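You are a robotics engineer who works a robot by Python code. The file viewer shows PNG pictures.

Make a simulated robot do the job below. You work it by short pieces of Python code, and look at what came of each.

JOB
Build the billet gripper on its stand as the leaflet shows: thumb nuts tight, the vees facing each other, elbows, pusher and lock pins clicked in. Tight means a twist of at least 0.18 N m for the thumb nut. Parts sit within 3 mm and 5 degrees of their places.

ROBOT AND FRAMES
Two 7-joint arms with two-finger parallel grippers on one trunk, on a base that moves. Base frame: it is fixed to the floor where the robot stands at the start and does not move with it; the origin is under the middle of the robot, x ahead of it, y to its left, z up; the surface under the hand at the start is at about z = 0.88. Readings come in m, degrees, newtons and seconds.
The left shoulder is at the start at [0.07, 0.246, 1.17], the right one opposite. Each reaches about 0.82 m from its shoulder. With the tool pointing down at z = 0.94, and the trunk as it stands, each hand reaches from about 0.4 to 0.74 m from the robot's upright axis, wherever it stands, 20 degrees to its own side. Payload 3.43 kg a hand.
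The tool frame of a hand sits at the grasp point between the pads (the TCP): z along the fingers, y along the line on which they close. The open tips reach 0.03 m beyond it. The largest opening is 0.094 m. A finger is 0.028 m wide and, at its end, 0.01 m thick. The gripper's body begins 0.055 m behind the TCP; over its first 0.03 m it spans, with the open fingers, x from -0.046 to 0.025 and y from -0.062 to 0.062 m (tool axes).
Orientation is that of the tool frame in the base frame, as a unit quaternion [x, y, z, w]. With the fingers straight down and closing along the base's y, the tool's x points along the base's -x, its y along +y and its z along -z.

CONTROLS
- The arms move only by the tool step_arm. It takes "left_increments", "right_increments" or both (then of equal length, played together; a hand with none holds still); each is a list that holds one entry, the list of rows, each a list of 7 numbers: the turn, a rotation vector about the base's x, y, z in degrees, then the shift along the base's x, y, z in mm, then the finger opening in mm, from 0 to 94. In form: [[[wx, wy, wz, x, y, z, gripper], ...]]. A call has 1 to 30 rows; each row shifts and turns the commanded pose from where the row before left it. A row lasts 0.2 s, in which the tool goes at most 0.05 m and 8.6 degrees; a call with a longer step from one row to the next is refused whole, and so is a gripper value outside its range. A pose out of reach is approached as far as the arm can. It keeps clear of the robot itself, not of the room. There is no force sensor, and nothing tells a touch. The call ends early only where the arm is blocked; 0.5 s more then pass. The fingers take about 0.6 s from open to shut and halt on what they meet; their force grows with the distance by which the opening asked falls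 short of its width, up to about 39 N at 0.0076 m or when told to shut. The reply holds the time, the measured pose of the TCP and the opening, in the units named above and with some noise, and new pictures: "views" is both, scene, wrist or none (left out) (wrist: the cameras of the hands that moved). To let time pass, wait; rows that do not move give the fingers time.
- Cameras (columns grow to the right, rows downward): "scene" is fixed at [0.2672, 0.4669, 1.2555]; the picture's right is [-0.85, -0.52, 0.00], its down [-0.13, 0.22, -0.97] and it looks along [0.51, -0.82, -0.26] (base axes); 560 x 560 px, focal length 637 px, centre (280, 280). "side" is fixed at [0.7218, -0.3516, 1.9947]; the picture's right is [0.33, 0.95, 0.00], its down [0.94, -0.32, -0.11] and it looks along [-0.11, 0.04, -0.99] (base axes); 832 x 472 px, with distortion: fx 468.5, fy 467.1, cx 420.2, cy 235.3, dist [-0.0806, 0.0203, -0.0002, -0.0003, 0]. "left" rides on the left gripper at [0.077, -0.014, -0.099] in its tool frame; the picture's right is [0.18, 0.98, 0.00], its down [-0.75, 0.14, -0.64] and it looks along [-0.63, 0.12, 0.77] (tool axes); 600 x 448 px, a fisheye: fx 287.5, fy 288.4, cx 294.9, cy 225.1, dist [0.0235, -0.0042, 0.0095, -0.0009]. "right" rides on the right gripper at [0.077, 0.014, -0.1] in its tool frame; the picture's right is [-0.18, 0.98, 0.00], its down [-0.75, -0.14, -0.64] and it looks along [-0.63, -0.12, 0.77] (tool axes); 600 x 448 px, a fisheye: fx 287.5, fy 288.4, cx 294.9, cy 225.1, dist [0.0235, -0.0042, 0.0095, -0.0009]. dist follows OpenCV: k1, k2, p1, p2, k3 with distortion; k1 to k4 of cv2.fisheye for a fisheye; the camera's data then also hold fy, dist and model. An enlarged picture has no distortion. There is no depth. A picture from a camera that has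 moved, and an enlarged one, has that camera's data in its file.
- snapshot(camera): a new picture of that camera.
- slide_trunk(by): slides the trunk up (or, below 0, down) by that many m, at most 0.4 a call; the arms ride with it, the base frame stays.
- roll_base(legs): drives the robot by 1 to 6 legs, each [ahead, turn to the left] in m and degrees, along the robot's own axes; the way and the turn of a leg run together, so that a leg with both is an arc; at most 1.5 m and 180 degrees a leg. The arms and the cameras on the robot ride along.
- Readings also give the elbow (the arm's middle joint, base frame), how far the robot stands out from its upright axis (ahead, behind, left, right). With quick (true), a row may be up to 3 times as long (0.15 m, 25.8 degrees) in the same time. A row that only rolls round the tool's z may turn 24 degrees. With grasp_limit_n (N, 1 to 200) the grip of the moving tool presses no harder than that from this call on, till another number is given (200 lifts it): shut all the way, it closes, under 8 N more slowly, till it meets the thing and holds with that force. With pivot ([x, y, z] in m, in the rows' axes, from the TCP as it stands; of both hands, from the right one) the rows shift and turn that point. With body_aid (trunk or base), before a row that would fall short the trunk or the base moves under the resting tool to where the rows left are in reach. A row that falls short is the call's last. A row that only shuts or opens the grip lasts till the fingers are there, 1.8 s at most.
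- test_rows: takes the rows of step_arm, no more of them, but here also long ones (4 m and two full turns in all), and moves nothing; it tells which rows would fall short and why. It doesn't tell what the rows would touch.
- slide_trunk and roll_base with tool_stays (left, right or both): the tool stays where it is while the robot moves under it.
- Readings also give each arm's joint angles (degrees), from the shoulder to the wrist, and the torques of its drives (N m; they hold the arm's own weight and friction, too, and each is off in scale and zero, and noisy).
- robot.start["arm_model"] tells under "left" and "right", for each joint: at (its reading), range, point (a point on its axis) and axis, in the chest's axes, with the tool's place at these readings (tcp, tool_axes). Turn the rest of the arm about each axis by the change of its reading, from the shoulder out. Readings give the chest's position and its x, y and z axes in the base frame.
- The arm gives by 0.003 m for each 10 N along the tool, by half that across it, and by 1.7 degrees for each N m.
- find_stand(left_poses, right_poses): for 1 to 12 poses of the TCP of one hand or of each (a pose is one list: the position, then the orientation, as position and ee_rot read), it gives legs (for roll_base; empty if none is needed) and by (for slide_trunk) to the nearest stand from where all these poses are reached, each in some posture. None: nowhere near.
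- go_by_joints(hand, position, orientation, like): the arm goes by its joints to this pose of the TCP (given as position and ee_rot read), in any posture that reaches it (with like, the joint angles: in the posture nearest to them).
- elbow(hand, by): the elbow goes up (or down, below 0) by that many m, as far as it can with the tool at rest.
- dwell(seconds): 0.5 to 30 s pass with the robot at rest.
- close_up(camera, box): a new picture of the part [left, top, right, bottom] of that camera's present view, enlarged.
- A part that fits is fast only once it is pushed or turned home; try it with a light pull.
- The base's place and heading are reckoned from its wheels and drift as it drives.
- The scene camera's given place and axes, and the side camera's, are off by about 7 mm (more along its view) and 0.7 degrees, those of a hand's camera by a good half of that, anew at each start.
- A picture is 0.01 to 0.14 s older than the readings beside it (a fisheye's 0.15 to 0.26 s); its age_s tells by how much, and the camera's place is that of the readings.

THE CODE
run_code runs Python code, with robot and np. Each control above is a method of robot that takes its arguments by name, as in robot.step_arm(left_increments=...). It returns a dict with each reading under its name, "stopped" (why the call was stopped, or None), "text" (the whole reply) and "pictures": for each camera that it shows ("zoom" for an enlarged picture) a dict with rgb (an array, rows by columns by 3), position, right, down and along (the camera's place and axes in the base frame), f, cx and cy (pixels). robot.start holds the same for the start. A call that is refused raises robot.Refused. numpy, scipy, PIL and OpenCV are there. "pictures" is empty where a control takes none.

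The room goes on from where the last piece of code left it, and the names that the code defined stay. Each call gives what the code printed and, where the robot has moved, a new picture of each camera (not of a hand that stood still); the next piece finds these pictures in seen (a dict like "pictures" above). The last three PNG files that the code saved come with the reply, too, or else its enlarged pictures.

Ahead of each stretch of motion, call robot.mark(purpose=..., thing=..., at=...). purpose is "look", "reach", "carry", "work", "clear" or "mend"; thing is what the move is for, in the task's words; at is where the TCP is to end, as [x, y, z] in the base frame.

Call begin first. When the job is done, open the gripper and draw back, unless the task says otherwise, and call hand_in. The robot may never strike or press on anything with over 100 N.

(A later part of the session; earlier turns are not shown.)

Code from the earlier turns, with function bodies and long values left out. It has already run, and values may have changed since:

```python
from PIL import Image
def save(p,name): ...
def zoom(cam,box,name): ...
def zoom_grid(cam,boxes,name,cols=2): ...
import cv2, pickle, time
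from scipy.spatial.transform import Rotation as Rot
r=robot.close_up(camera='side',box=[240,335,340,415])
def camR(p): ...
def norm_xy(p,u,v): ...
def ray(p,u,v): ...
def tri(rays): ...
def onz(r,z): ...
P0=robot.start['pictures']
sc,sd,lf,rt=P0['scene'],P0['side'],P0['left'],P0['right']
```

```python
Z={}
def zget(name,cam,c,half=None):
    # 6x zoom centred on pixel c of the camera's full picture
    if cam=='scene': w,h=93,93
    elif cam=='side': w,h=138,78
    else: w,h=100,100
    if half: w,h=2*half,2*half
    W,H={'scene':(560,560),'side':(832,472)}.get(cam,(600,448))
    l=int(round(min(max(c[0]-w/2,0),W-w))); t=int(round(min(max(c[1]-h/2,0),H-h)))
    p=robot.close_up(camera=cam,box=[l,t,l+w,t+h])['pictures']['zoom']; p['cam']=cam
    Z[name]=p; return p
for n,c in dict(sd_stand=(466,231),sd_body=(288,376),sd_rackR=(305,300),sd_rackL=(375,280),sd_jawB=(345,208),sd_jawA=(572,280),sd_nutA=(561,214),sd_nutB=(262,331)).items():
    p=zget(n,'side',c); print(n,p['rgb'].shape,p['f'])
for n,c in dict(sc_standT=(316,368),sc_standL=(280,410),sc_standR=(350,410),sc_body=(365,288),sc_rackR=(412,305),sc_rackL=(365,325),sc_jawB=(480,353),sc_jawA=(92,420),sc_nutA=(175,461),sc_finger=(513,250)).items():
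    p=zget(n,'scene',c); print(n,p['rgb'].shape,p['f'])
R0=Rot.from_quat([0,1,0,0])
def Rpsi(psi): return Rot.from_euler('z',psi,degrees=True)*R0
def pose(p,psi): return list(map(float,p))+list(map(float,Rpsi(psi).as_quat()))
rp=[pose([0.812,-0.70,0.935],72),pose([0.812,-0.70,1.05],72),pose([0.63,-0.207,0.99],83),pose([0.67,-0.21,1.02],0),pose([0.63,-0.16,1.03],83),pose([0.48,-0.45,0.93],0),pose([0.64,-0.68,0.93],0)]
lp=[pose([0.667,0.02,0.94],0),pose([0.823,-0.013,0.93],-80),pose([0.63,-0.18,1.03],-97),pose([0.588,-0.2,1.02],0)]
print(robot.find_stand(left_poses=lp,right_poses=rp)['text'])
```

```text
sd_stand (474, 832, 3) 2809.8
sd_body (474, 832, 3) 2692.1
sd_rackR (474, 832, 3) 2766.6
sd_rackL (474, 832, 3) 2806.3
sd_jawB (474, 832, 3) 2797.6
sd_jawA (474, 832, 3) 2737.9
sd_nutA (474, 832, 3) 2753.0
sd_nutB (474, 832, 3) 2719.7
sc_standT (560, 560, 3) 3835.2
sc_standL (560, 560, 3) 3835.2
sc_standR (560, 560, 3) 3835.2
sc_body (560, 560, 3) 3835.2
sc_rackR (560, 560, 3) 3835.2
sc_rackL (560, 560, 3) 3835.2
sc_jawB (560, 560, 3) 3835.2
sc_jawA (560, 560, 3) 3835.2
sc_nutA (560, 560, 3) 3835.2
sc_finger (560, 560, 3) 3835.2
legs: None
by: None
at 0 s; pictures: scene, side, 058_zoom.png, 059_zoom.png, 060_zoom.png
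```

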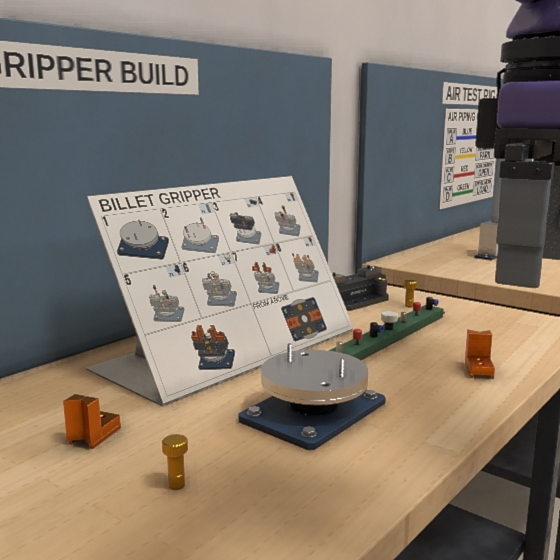

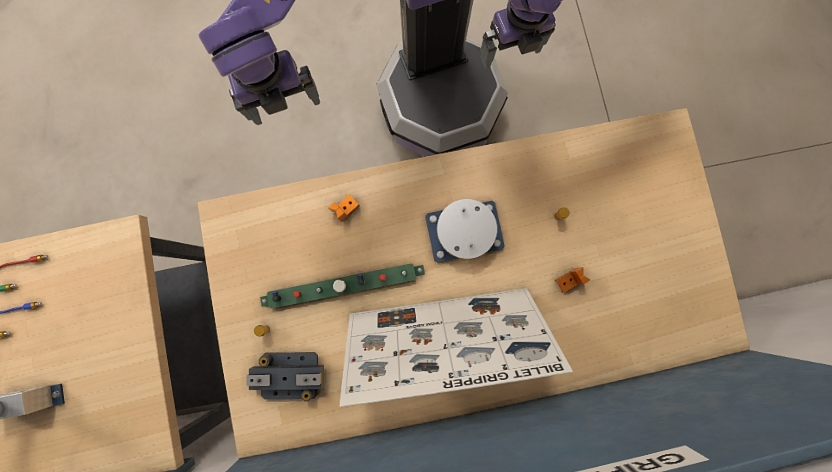

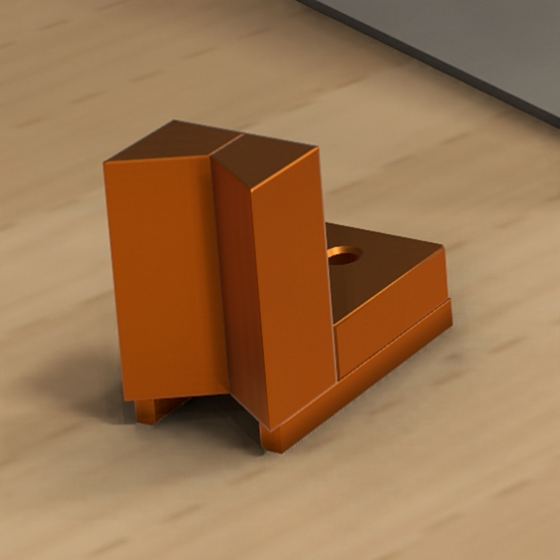

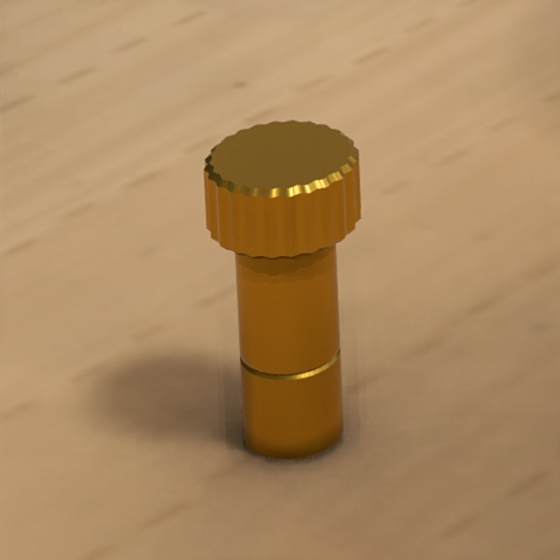

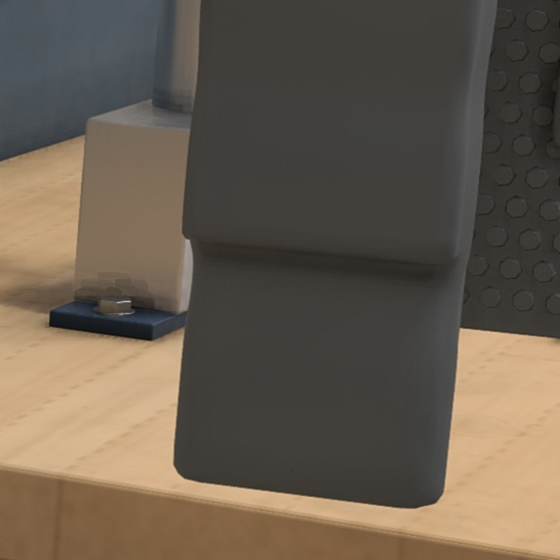

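```python
AM=robot.start['arm_model']
def fk(hand,q):
    m=AM[hand]; Rm=np.eye(3); t=np.zeros(3); pts=[];axs=[]
    for i in range(7):
        a=np.array(m['axis'][i]);a=a/np.linalg.norm(a); p=np.array(m['point'][i])
        pts.append(Rm@p+t); axs.append(Rm@a)
        Ri=Rot.from_rotvec(a*np.radians(q[i]-m['at'][i])).as_matrix()
        t=Rm@(p-Ri@p)+t; Rm=Rm@Ri
    return Rm@np.array(m['tcp'])+t, Rm@np.array(m['tool_axes']).T, np.array(pts),np.array(axs)
def ik(hand,p,Rt,q0,it=60):
    q=np.array(q0,float); rng=np.array(AM[hand]['range'])
    for k in range(it):
        x,Rm,pts,axs=fk(hand,q)
        e=np.r_[p-x,0.3*Rot.from_matrix(Rt@Rm.T).as_rotvec()]
        if np.linalg.norm(e)<2e-4: break
        J=np.vstack([np.cross(axs,x-pts).T,0.3*axs.T])
        W=np.ones(7)
        for _ in range(2):
            Jw=J*W
            dq=W*(Jw.T@np.linalg.solve(Jw@Jw.T+1e-4*np.eye(6),e))
            bad=((q<=rng[:,0]+2.01)&(dq<0))|((q>=rng[:,1]-2.01)&(dq>0))
            if not bad.any(): break
            W[bad]=0
        dq=np.degrees(dq); dq*=min(1,10/np.abs(dq).max())
        q=np.clip(q+dq,rng[:,0]+2,rng[:,1]-2)
    return q,np.linalg.norm(e)
def inchest(p,psi,base,zc=1.169):
    Rb=Rot.from_euler('z',base[2],degrees=True)
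    return Rb.inv().apply(np.array(p)-[base[0],base[1],zc]), (Rb.inv()*Rpsi(psi)).as_matrix()
RP=[('dowel1',[0.676,-0.375,0.925],0),('hole',[0.63,-0.207,0.97],0),('dowel2',[0.65,-0.575,0.925],0),('body',[0.812,-0.70,0.935],72),('bodyup',[0.812,-0.70,1.05],72),('stand',[0.63,-0.207,0.99],83),('nutB',[0.695,-0.728,0.94],0),('farstud',[0.67,-0.21,1.02],0),('elbow',[0.64,-0.675,0.93],-8),('farport',[0.665,-0.172,1.02],-8),('jawB',[0.48,-0.45,0.93],115),('jawBp',[0.625,-0.24,1.04],83)]
LP=[('nutA',[0.667,0.02,0.94],0),('nearstud',[0.588,-0.2,1.02],0),('jawA',[0.823,-0.013,0.93],-80),('jawAp',[0.63,-0.18,1.03],-97)]
for base in [(0.173,-0.36,0),(0.18,-0.34,5),(0.19,-0.36,5),(0.19,-0.33,0)]:
    print(base)
    for hand,L in (('right',RP),('left',LP)):
        q=AM[hand]['at']
        for n,p,psi in L:
            pc,Rc=inchest(p,psi,base)
            q,e=ik(hand,pc,Rc,q)
            print('  ',hand,n,np.round(q),round(e,4),fk(hand,q)[2][3].round(2))
```

```text
(0.173, -0.36, 0)
   right dowel1 [124. -20.  13.  67. 162.  77. 170.] 0.0884 [ 0.31 -0.14  0.13]
   right hole [127. -21.  27.  63. 162.  81. 170.] 0.1519 [ 0.3  -0.13  0.14]
   right dowel2 [141.   4.   4. 105. 162.  46. 170.] 0.0334 [ 0.28 -0.26  0.2 ]
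   right body [115.  18.  13.  56. 137.  72.  89.] 0.0001 [ 0.33 -0.33  0.09]
   right bodyup [126.  17.  12.  55. 134.  87.  82.] 0.0 [ 0.31 -0.33  0.14]
   right stand [123. -21.  52.  66. 122.  78. 138.] 0.0 [ 0.3  -0.12  0.13]
   right nutB [139.  25.   1.  94. 138.  53. 169.] 0.0 [ 0.27 -0.37  0.18]
   right farstud [131. -21.  25.  59. 162.  86. 170.] 0.1317 [ 0.29 -0.13  0.15]
   right elbow [144.  11.  -6. 109. 162.  41. 170.] 0.0139 [ 0.26 -0.3   0.21]
   right farport [127. -21.  25.  54. 162.  91. 170.] 0.1783 [ 0.3  -0.13  0.14]
   right jawB [153.  -1.  34. 137. 137.  28. 123.] 0.0 [ 0.22 -0.23  0.25]
   right jawBp [139. -21.  43.  75. 143.  75. 129.] 0.0 [ 0.26 -0.12  0.19]
   left nutA [ 139.   58.   22.  103.   86.   73. -170.] 0.0275 [0.2  0.49 0.1 ]
   left nearstud [ 140.   40.   44.  122.   96.   78. -142.] 0.0 [0.24 0.42 0.16]
   left jawA [107.  -5. -34.  50.  60. -78. -82.] 0.0 [0.35 0.24 0.06]
   left jawAp [161. -21.   0. 113.  41. -58. -92.] 0.0001 [0.19 0.14 0.25]
(0.18, -0.34, 5)
   right dowel1 [130. -10.  12.  81. 162.  69. 170.] 0.0953 [ 0.31 -0.19  0.16]
   right hole [129. -21.  21.  64. 162.  86. 170.] 0.1425 [ 0.3  -0.13  0.14]
   right dowel2 [146.  10.  -3. 113. 162.  40. 170.] 0.0277 [ 0.26 -0.3   0.22]
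   right body [122.  27.   8.  66. 136.  67.  90.] 0.0 [ 0.3  -0.38  0.11]
   right bodyup [134.  25.   6.  65. 133.  82.  83.] 0.0 [ 0.28 -0.37  0.16]
   right stand [137. -21.  38.  80. 147.  65. 135.] 0.0002 [ 0.27 -0.13  0.18]
   right nutB [143.  21. -15.  99. 156.  47. 157.] 0.0 [ 0.25 -0.36  0.2 ]
   right farstud [132. -21.  19.  60. 162.  91. 170.] 0.1161 [ 0.29 -0.13  0.16]
   right elbow [149.  15. -15. 115. 162.  37. 170.] 0.004 [ 0.24 -0.33  0.22]
   right farport [127. -21.  18.  53. 162.  97. 170.] 0.1598 [ 0.3  -0.13  0.14]
   right jawB [157.  -1.  26. 142. 147.  23. 115.] 0.0104 [ 0.21 -0.23  0.26]
   right jawBp [149. -19.  36.  87. 156.  67. 126.] 0.0 [ 0.23 -0.14  0.22]
   left nutA [ 125.   53.   39.  100.   84.   77. -170.] 0.0174 [0.24 0.47 0.09]
   left nearstud [ 128.   35.   57.  117.   91.   83. -140.] 0.0 [0.28 0.39 0.14]
   left jawA [ 138.   12.    4.   96.   87.   11. -170.] 0.253 [0.28 0.3  0.19]
   left jawAp [ 163.    9.   17.  128.   86.   14. -170.] 0.2301 [0.18 0.28 0.27]
(0.19, -0.36, 5)
   right dowel1 [129. -12.  13.  78. 162.  71. 170.] 0.1041 [ 0.31 -0.18  0.15]
   right hole [128. -21.  23.  64. 162.  85. 170.] 0.1534 [ 0.3  -0.13  0.14]
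   right dowel2 [146.   9.  -1. 114. 162.  41. 170.] 0.0392 [ 0.25 -0.29  0.22]
   right body [125.  26.   8.  71. 136.  65.  94.] 0.0 [ 0.3  -0.37  0.13]
   right bodyup [137.  24.   6.  70. 134.  80.  87.] 0.0 [ 0.27 -0.36  0.17]
   right stand [134. -21.  42.  77. 141.  67. 139.] 0.0 [ 0.27 -0.12  0.17]
   right nutB [146.  23. -12. 103. 149.  46. 165.] 0.0 [ 0.24 -0.37  0.2 ]
   right farstud [132. -21.  21.  60. 162.  90. 170.] 0.1278 [ 0.29 -0.13  0.16]
   right elbow [150.  15. -14. 117. 162.  37. 170.] 0.015 [ 0.23 -0.33  0.23]
   right farport [128. -21.  20.  53. 162.  96. 170.] 0.1724 [ 0.3  -0.13  0.14]
   right jawB [157.  -3.  31. 142. 146.  23. 121.] 0.0079 [ 0.2  -0.22  0.26]
   right jawBp [148. -20.  38.  85. 154.  68. 129.] 0.0 [ 0.23 -0.13  0.21]
   left nutA [ 131.   55.   32.  102.   85.   75. -170.] 0.0281 [0.22 0.47 0.1 ]
   left nearstud [ 134.   37.   52.  120.   94.   80. -141.] 0.0 [0.26 0.4  0.16]
   left jawA [107. -10. -31.  48.  58. -79. -80.] 0.0 [0.35 0.21 0.06]
   left jawAp [162. -21.   6. 112.  39. -58. -89.] 0.0 [0.18 0.14 0.25]
(0.19, -0.33, 0)
   right dowel1 [129. -14.  15.  79. 162.  69. 170.] 0.0898 [ 0.3  -0.17  0.15]
   right hole [131. -21.  26.  68. 162.  82. 170.] 0.1446 [ 0.29 -0.13  0.15]
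   right dowel2 [144.   6.   1. 111. 162.  41. 170.] 0.024 [ 0.26 -0.28  0.21]
   right body [119.  22.  12.  61. 136.  70.  88.] 0.0002 [ 0.32 -0.35  0.1 ]
   right bodyup [130.  21.  10.  60. 134.  84.  81.] 0.0 [ 0.3  -0.34  0.15]
   right stand [134. -21.  45.  78. 139.  67. 137.] 0.0 [ 0.27 -0.12  0.17]
   right nutB [141.  24.  -7.  96. 147.  50. 162.] 0.0 [ 0.26 -0.37  0.19]
   right farstud [134. -21.  25.  64. 162.  86. 170.] 0.1206 [ 0.28 -0.13  0.17]
   right elbow [146.  12. -10. 113. 162.  38. 170.] 0.0014 [ 0.25 -0.31  0.22]
   right farport [131. -21.  24.  58. 162.  92. 170.] 0.1662 [ 0.29 -0.13  0.15]
   right jawB [156.   0.  30. 142. 139.  24. 119.] 0.0037 [ 0.21 -0.23  0.25]
   right jawBp [147. -19.  41.  85. 150.  69. 128.] 0.0 [ 0.24 -0.13  0.21]
   left nutA [ 132.   62.   33.  107.   81.   80. -170.] 0.0001 [0.2  0.49 0.08]
   left nearstud [ 132.   40.   54.  123.   90.   83. -135.] 0.0 [0.26 0.42 0.15]
   left jawA [ 143.   22.    3.  101.   84.   19. -170.] 0.2625 [0.25 0.35 0.2 ]
   left jawAp [ 166.    8.   13.  132.   84.   12. -170.] 0.2072 [0.17 0.28 0.27]
at 0 s; pictures: none, as the robot has not moved
```

```python
def ikc(hand,p,Rt,q0,it=150,free7=False):
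    q=np.array(q0,float); rng=np.array(AM[hand]['range'],float)
    if free7: rng[6]=[-900,900]
    mid=rng.mean(1); hw=(rng[:,1]-rng[:,0])/2
    for k in range(it):
        x,Rm,pts,axs=fk(hand,q)
        e=np.r_[p-x,0.3*Rot.from_matrix(Rt@Rm.T).as_rotvec()]
        J=np.vstack([np.cross(axs,x-pts).T,0.3*axs.T])
        Ji=J.T@np.linalg.inv(J@J.T+1e-5*np.eye(6))
        s=(q-mid)/hw; g=-np.sign(s)*np.abs(s)**7/hw*15
        dq=np.degrees(Ji@e+(np.eye(7)-Ji@J)@g); 
        m=np.abs(dq).max()
        dq*=min(1,8/m); q=np.clip(q+dq,rng[:,0],rng[:,1])
        if m<0.05: break
    return q,np.linalg.norm(e)
RP=[('dowel1',[0.676,-0.375,0.925],80),('hole',[0.63,-0.207,0.97],80),('body',[0.812,-0.70,0.935],72),('bodyup',[0.812,-0.70,1.05],72),('stand',[0.63,-0.207,0.99],83),('nutB',[0.695,-0.728,0.94],80),('farstud',[0.67,-0.21,1.02],80),('elbow',[0.64,-0.675,0.93],172),('farport',[0.665,-0.172,1.02],172),('jawB',[0.48,-0.45,0.93],115),('jawBp',[0.625,-0.24,1.04],83)]
LP=[('nutA',[0.667,0.02,0.94],0),('nearstud',[0.588,-0.2,1.02],0),('jawA',[0.823,-0.013,0.93],100),('jawAp',[0.63,-0.18,1.03],83)]
for base,zc in [((0.18,-0.29,3),1.169),((0.18,-0.29,3),1.24),((0.18,-0.29,3),1.08)]:
    print(base,zc)
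    for hand,L in (('right',RP),('left',LP)):
        q=AM[hand]['at']
        for n,p,psi in L:
            pc,Rc=inchest(p,psi,base,zc)
            q,e=ikc(hand,pc,Rc,q,free7=True)
            print('  ',hand,n,np.round(q),round(e,4),fk(hand,q)[2][3].round(2))
```

```text
(0.18, -0.29, 3) 1.169
   right dowel1 [121.  22.  44. 101.  99.  65. 143.] 0.0 [ 0.32 -0.34  0.12]
   right hole [108.   6.  70.  88.  84.  87. 154.] 0.0 [ 0.35 -0.25  0.08]
   right body [105.  46.  52.  58.  88.  88.  90.] 0.0 [ 0.28 -0.44  0.04]
   right bodyup [118.  45.  49.  56.  85. 103.  82.] 0.0001 [ 0.27 -0.43  0.09]
   right stand [109.   6.  71.  88.  84.  89. 150.] 0.0 [ 0.35 -0.25  0.09]
   right nutB [120.  74.  48.  92.  71.  92.  90.] 0.0 [ 0.17 -0.52  0.03]
   right farstud [110.   5.  73.  79.  84.  95. 143.] 0.0 [ 0.35 -0.24  0.09]
   right elbow [119.  82.  52. 110.  61.  95.   9.] 0.0 [ 0.13 -0.53  0.01]
   right farport [107.  -2.  76.  72.  81.  99.  50.] 0.0 [ 0.35 -0.21  0.08]
   right jawB [109.  63.  60. 144.  57.  91. 124.] 0.0274 [ 0.22 -0.49  0.04]
   right jawBp [108.  15.  80.  94.  76. 101. 146.] 0.0 [ 0.34 -0.29  0.09]
   left nutA [ 113.   57.   56.  103.   74.   87. -167.] 0.0 [0.24 0.47 0.05]
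   left nearstud [ 115.   33.   71.  115.   80.   93. -135.] 0.0 [0.31 0.38 0.1 ]
   left jawA [ 96.  25.  67.  51.  80.  92. -88.] 0.0 [0.34 0.34 0.02]
   left jawAp [113.  34.  73. 107.  78.  97. -61.] 0.0 [0.31 0.39 0.09]
(0.18, -0.29, 3) 1.24
   right dowel1 [113.  18.  40.  97.  99.  56. 148.] 0.0 [ 0.34 -0.32  0.09]
   right hole [100.   4.  67.  86.  79.  81. 158.] 0.0 [ 0.36 -0.24  0.04]
   right body [95. 44. 55. 53. 91. 80. 91.] 0.0 [ 0.3  -0.43  0.  ]
   right bodyup [110.  47.  52.  58.  86.  93.  87.] 0.0001 [ 0.28 -0.44  0.06]
   right stand [100.   5.  69.  87.  78.  84. 153.] 0.0 [ 0.36 -0.25  0.04]
   right nutB [111.  70.  46.  89.  76.  78.  95.] 0.0 [ 0.19 -0.51  0.02]
   right farstud [102.   4.  70.  79.  80.  88. 147.] 0.0 [ 0.36 -0.24  0.05]
   right elbow [118.  76.  39. 107.  68.  77.  17.] 0.0 [ 0.16 -0.52  0.02]
   right farport [98. -2. 75. 72. 74. 94. 54.] 0.0 [ 0.36 -0.21  0.03]
   right jawB [ 93.  61.  59. 142.  43.  85. 128.] 0.0001 [ 0.23 -0.49 -0.01]
   right jawBp [ 98.  15.  80.  95.  67.  98. 149.] 0.0 [ 0.35 -0.29  0.04]
   left nutA [ 104.   54.   54.  100.   73.   76. -162.] 0.0 [0.26 0.47 0.03]
   left nearstud [ 108.   32.   67.  115.   74.   85. -129.] 0.0 [0.32 0.38 0.07]
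   left jawA [ 87.  22.  68.  45.  80.  86. -87.] 0.0001 [ 0.35  0.33 -0.02]
   left jawAp [105.  34.  70. 108.  72.  90. -56.] 0.0001 [0.32 0.38 0.06]
(0.18, -0.29, 3) 1.08
   right dowel1 [127.  28.  52. 101.  97.  81. 136.] 0.0 [ 0.29 -0.36  0.15]
   right hole [117.   7.  74.  86.  89.  96. 147.] 0.0 [ 0.33 -0.25  0.12]
   right body [115.  46.  51.  57.  85. 100.  84.] 0.0 [ 0.28 -0.44  0.07]
   right bodyup [124.  39.  48.  47.  83. 116.  71.] 0.0 [ 0.28 -0.41  0.12]
   right stand [119.   7.  75.  85.  89.  98. 142.] 0.0 [ 0.33 -0.25  0.13]
   right nutB [125.  75.  57.  92.  63. 110.  82.] 0.0 [ 0.16 -0.52  0.04]
   right farstud [115.   5.  80.  74.  81. 109. 134.] 0.0 [ 0.34 -0.24  0.12]
   right elbow [122.  84.  63. 111.  57. 114.  -0.] 0.0 [ 0.13 -0.53  0.02]
   right farport [114.  -2.  81.  66.  79. 111.  42.] 0.0 [ 0.34 -0.2   0.11]
   right jawB [116.  66.  75. 144.  70. 104. 115.] 0.0286 [ 0.2  -0.5   0.06]
   right jawBp [119.  14.  81.  89.  83. 109. 138.] 0.0 [ 0.32 -0.29  0.14]
   left nutA [ 123.   57.   58.  103.   75.  100. -174.] 0.0 [0.23 0.48 0.08]
   left nearstud [ 124.   33.   76.  110.   86.  104. -143.] 0.0003 [0.29 0.38 0.14]
   left jawA [105.  25.  65.  51.  81. 102. -92.] 0.0 [0.34 0.34 0.06]
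   left jawAp [123.  33.  75. 102.  83. 107. -69.] 0.0 [0.29 0.38 0.13]
at 0 s; pictures: none, as the robot has not moved
```

```python
tx,ty=0.172+0.0014,-0.32+0.001
a=np.degrees(np.arctan2(ty,tx)); d=np.hypot(tx,ty)
robot.mark(purpose='reach',thing='dowel pin (drive up to the parts)',at=[0.53,-0.787,1.254])
S=robot.roll_base(legs=[[0,a-0.2],[d,0],[0,-a]])
print(S['text'])
```

```text
clock: 7.9
left_position: [0.5189, -0.3613, 1.1669]
left_ee_rot: [0.002, 1.0, 0.001, 0.0]
left_finger_gap: 0.0943
left_joint angles: [128.5, 15.3, 85.0, 101.0, 93.0, 107.6, -130.7]
left_joint torques: [11.45, 2.59, 7.62, -5.27, -0.06, 0.04, -0.07]
left_elbow: [0.4586, -0.0276, 1.3481]
right_position: [0.5164, -0.7891, 1.2533]
right_ee_rot: [0.004, 1.0, 0.001, -0.003]
right_finger_gap: 0.0942
right_joint angles: [169.7, -11.6, -50.0, 98.5, 163.8, 101.4, 97.7]
right_joint torques: [12.92, -3.01, -1.53, -6.86, 0.03, 0.04, 0.03]
right_elbow: [0.3006, -0.5316, 1.452]
trunk travel left (down, up): [-0.75, 0.09]
robot x, y, heading: [0.1609, -0.3197, -0.3]
stands out: [0.417, 0.272, 0.348, 0.528]
chest position: [0.161, -0.3215, 1.1709]
chest axes: [[1.0, -0.0069, 0.0], [0.0069, 1.0, 0.0005], [0.0, -0.0005, 1.0]]
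at 8 s; pictures: scene, right, left, side
```

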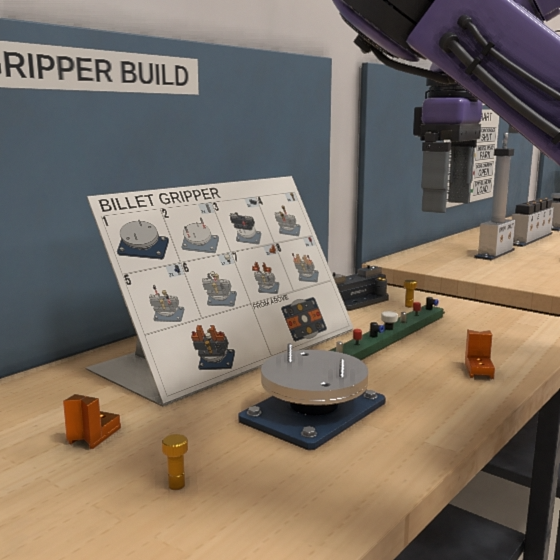

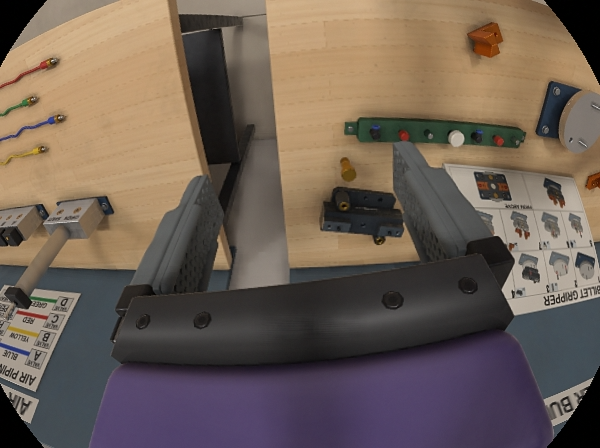

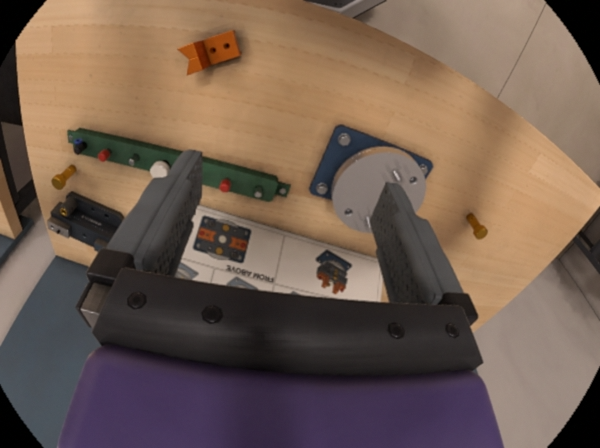

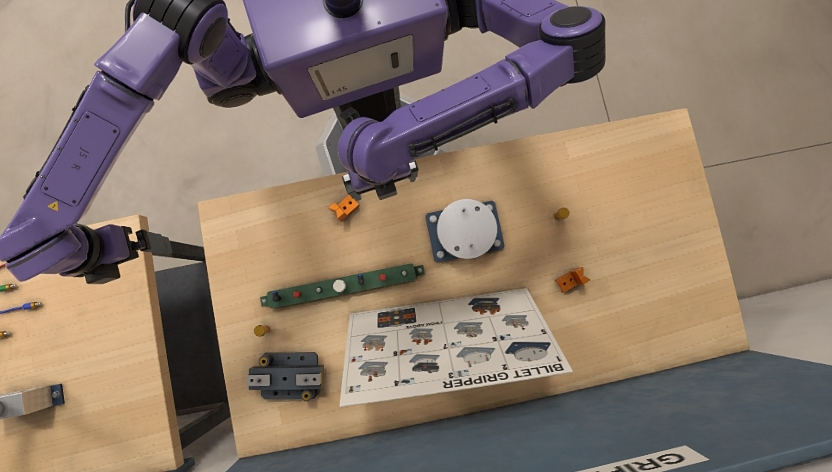

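```python
for i in range(4):
    r=robot.snapshot(camera='left'); p=list(r['pictures'].values())[0]
    print([k for k in r.keys()],p['position'],p['along'],p['right'],p['age_s'])
print(r['text'])
print(seen['left']['position'],seen['left']['along'])
t=robot.test_rows(left_increments=[[[0,0,0,0,0,0,94]]]); print(t)
```

```text
['stopped', 'text', 'taken', 'pictures'] [ 0.4424 -0.3741  1.2673] [ 0.6316  0.1145 -0.7668] [-0.1793  0.9838 -0.0008] 0.179
['stopped', 'text', 'taken', 'pictures'] [ 0.4424 -0.3741  1.2673] [ 0.6316  0.1145 -0.7668] [-0.1793  0.9838 -0.0008] 0.179
['stopped', 'text', 'taken', 'pictures'] [ 0.4424 -0.3741  1.2673] [ 0.6316  0.1145 -0.7668] [-0.1793  0.9838 -0.0008] 0.179
['stopped', 'text', 'taken', 'pictures'] [ 0.4424 -0.3741  1.2673] [ 0.6316  0.1145 -0.7668] [-0.1793  0.9838 -0.0008] 0.179
taken
[ 0.4424 -0.3741  1.2673] [ 0.6316  0.1145 -0.7668]
{'stopped': None, 'text': 'every row is in reach', 'every row is in reach': '', 'pictures': {}}
at 8 s; pictures: scene, side
```

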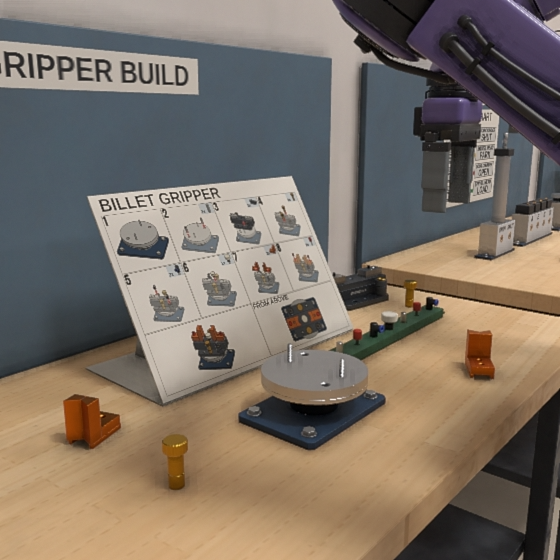

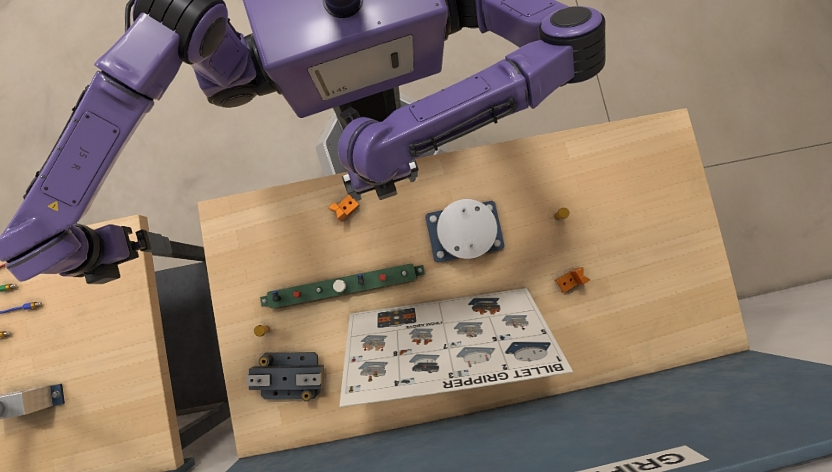

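```python
from PIL import ImageDraw
print(seen['right']['position'],seen['right']['along'],seen['right']['right'])
PAR={}; PRI={}
def addp(n,v,s):
    PAR[n]=np.array(v,float).copy(); PRI[n]=(np.array(v,float).copy(),np.array(s,float)*np.ones(np.shape(v)))
for c in ('scene','side'): addp('cam_'+c,np.zeros(6),[.012,.012,.015,.02,.02,.02])
for c in ('left','right'): addp('cam_'+c,np.zeros(6),[.004,.004,.005,.007,.007,.007])
def campose(p,P=None):
    P=P or PAR
    R=camR(p); U,_,Vt=np.linalg.svd(R); R=U@Vt; o=np.array(p['position'])
    e=P['cam_'+p['cam']]
    if p.get('shot') in P: e=e+P[p['shot']]
    return o+R@e[:3], R@Rot.from_rotvec(e[3:]).as_matrix()
def proj(p,X,P=None):
    o,R=campose(p,P); Y=(np.asarray(X)-o)@R
    if 'dist' in p:
        K=np.array([[p['f'],0,p['cx']],[0,p['fy'],p['cy']],[0,0,1.]]); Y2=Y.reshape(-1,1,3)
        if p['model']=='fisheye': u=cv2.fisheye.projectPoints(Y2,np.zeros(3),np.zeros(3),K,np.array(p['dist']))[0]
        else: u=cv2.projectPoints(Y2,np.zeros(3),np.zeros(3),K,np.array(p['dist']))[0]
        return u.reshape(Y.shape[:-1]+(2,))
    return np.stack([p['cx']+p['f']*Y[...,0]/Y[...,2],p['cy']+p['f']*Y[...,1]/Y[...,2]],-1)
def cray(p,u,v):
    o,R=campose(p); x,y=norm_xy(p,u,v); d=R@np.array([x,y,1.]); return o,d/np.linalg.norm(d)
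FULL={}
def full(cam):
    p=list(robot.snapshot(camera=cam)['pictures'].values())[0]; p['cam']=cam; FULL[cam]=p; return p
def zat(name,cam,X,shot=None,half=None):
    p=full(cam); p['shot']=shot
    q=zget(name,cam,proj(p,X),half); q['shot']=shot; return q
def tile(ims,name,cols=2):
    h=max(i.shape[0] for i in ims); w=max(i.shape[1] for i in ims)
    rows=(len(ims)+cols-1)//cols
    G=np.zeros((h*rows,w*min(cols,len(ims)),3),np.uint8)
    for k,i in enumerate(ims): G[(k//cols)*h:(k//cols)*h+i.shape[0],(k%cols)*w:(k%cols)*w+i.shape[1]]=i
    Image.fromarray(G).save(name)
for n,X in dict(stand=[0.615,-0.235,0.92],rackL=[0.672,-0.39,0.9],rackR=[0.64,-0.62,0.9],jawB=[0.48,-0.45,0.9],nutA=[0.667,0.02,0.91],body=[0.81,-0.7,0.92]).items():
    zat('l1_'+n,'left',X,'L1')
for n,X in dict(stand=[0.615,-0.235,0.92],rackL=[0.672,-0.42,0.9],rackR=[0.64,-0.62,0.9],jawB=[0.48,-0.45,0.9],body=[0.79,-0.7,0.92]).items():
    zat('r1_'+n,'right',X,'R1')
tile([Z['l1_'+n]['rgb'] for n in ('stand','rackL','rackR','jawB','nutA','body')],'g1.png',3)
tile([Z['r1_'+n]['rgb'] for n in ('stand','rackL','rackR','jawB','body')],'g2.png',3)
tile([Z[n]['rgb'] for n in ('sc_standT','sc_standL','sc_standR','sc_body','sc_rackR','sc_rackL')],'g3.png',3)
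```

```text
[ 0.4401 -0.7737  1.3524] [ 0.6269 -0.1223 -0.7694] [ 0.19    0.9818 -0.0012]
at 8 s; pictures: g1.png, g2.png, g3.png
```

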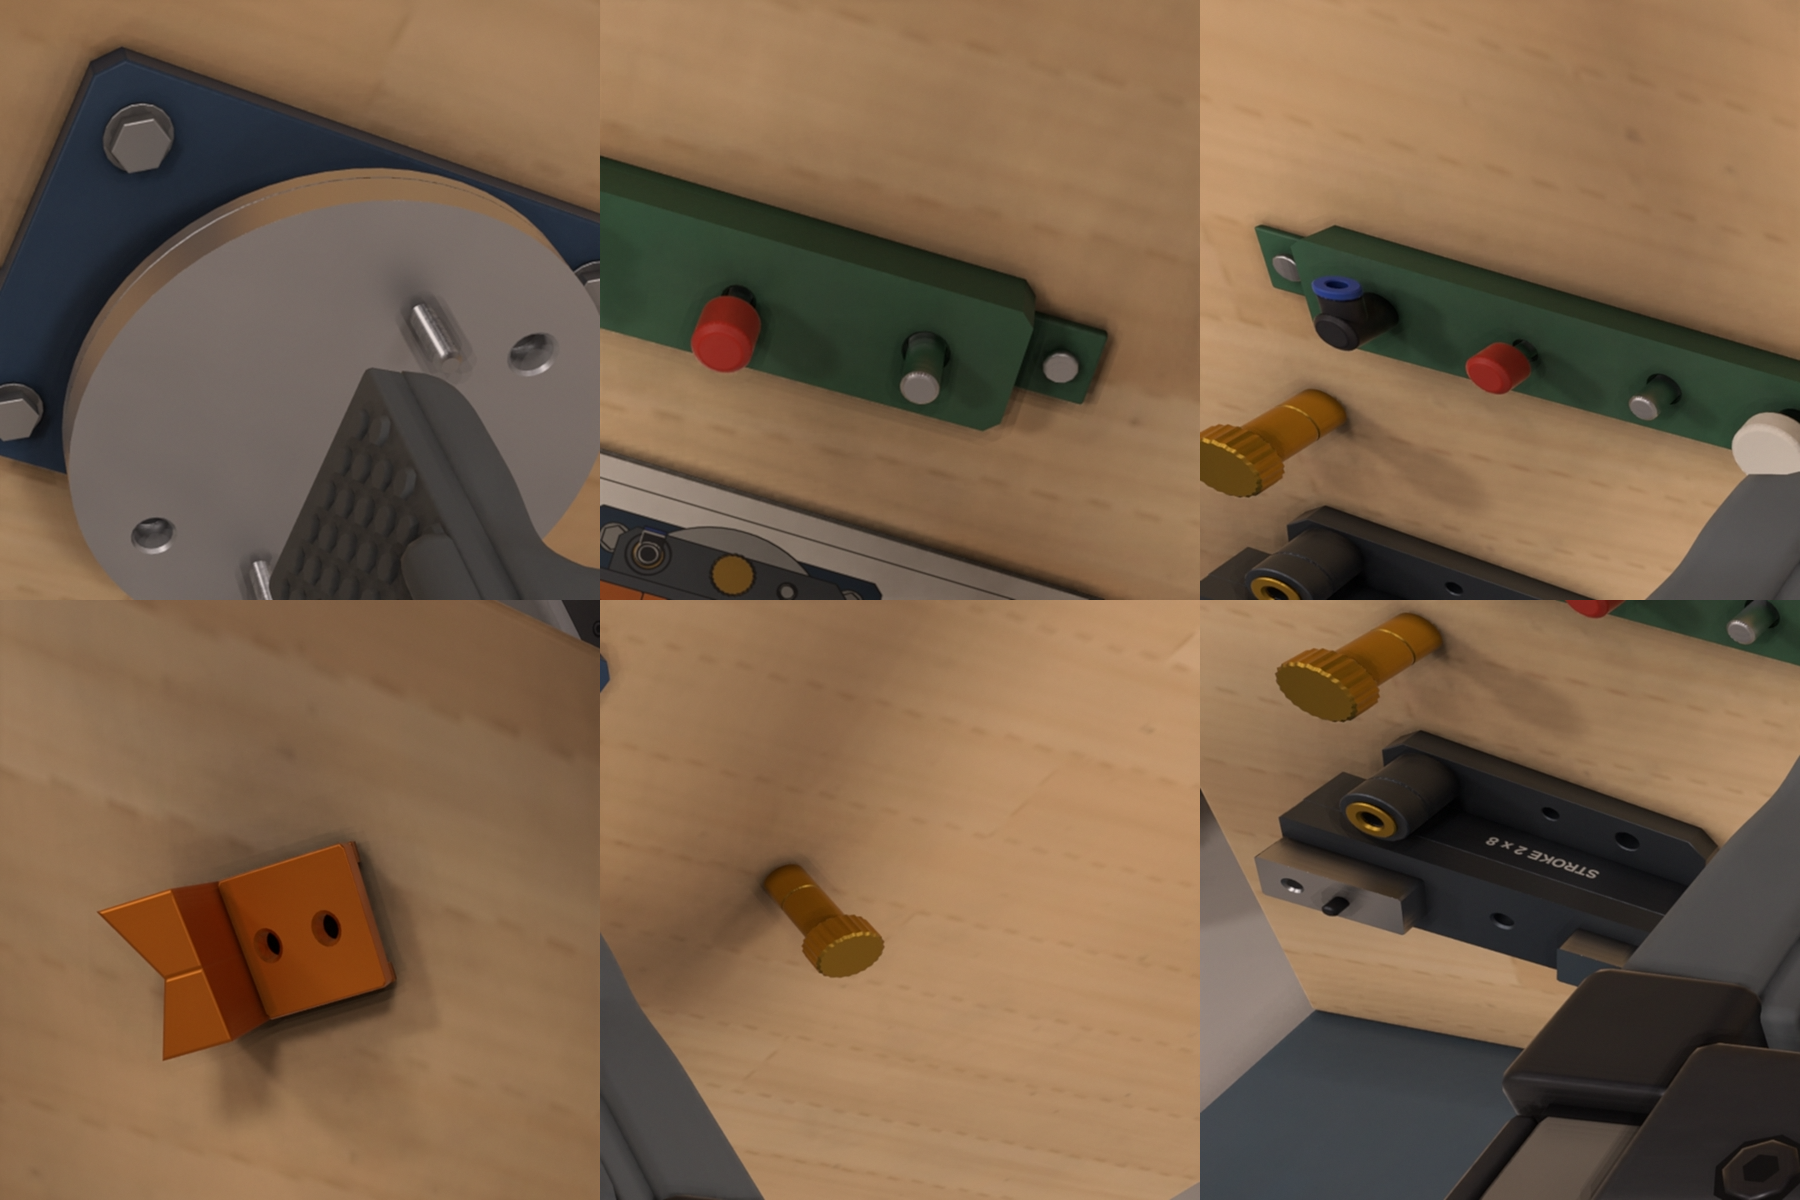

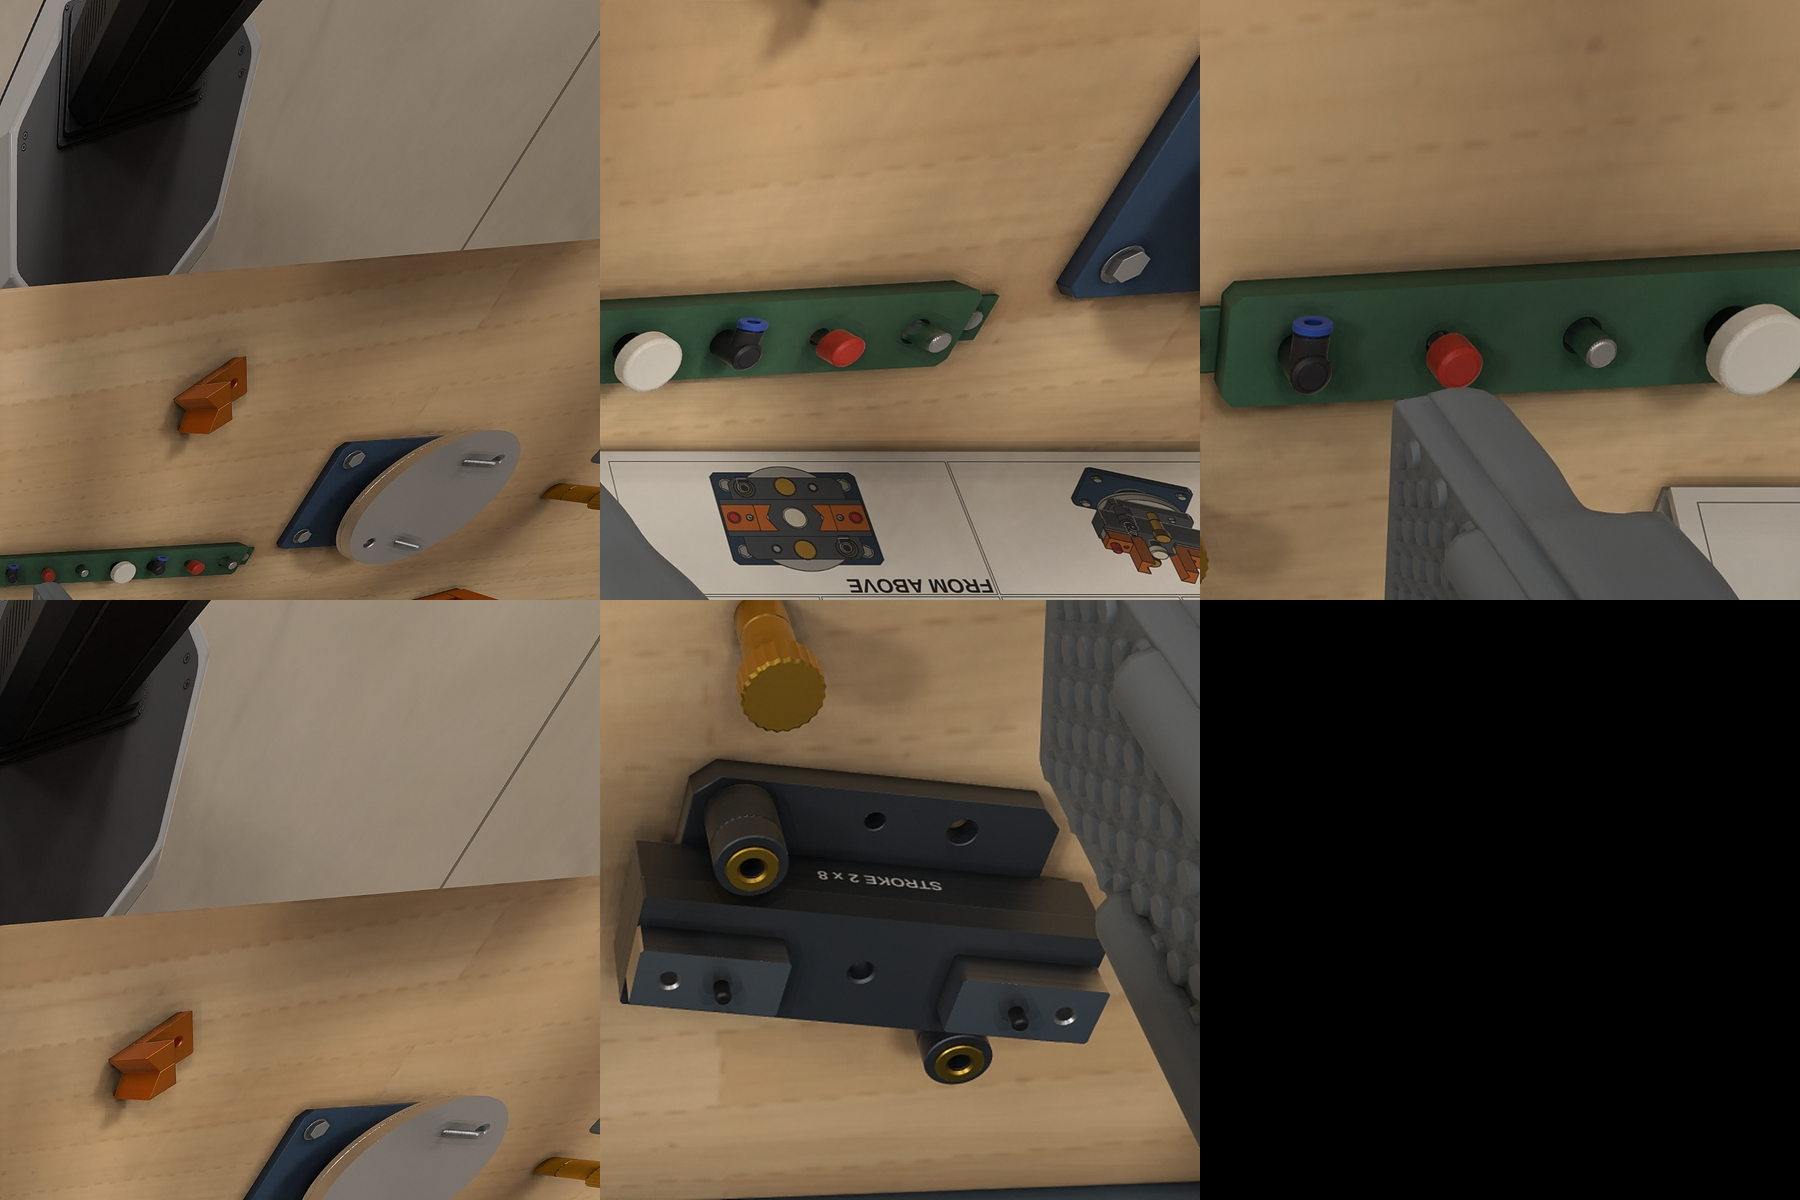

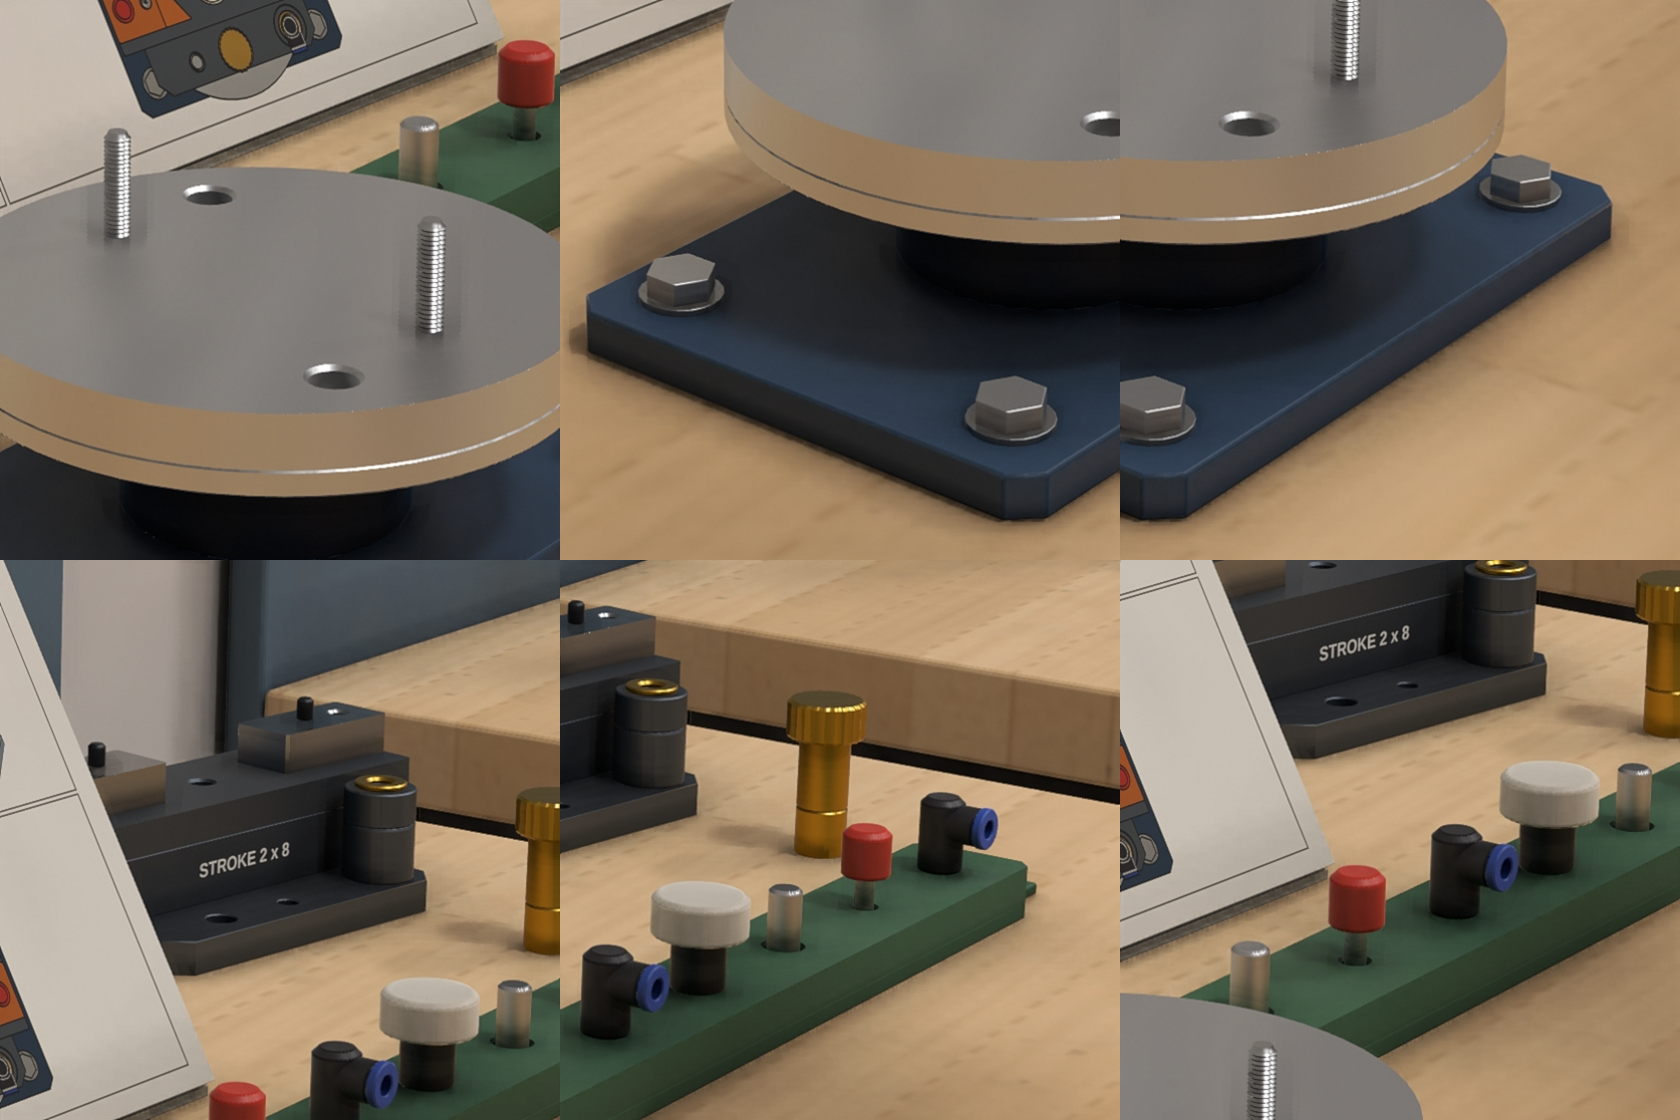

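```python
tile([Z[n]['rgb'] for n in ('sd_stand','sd_body','sd_rackR','sd_rackL')],'g1.png',2)
tile([Z[n]['rgb'][:, 180:660] for n in ('sd_jawB','sd_jawA','sd_nutA','sd_nutB')],'g2.png',4)
tile([Z[n]['rgb'] for n in ('sc_jawB','sc_jawA')],'g3.png',2)
```

```text
at 8 s; pictures: g1.png, g2.png, g3.png
```

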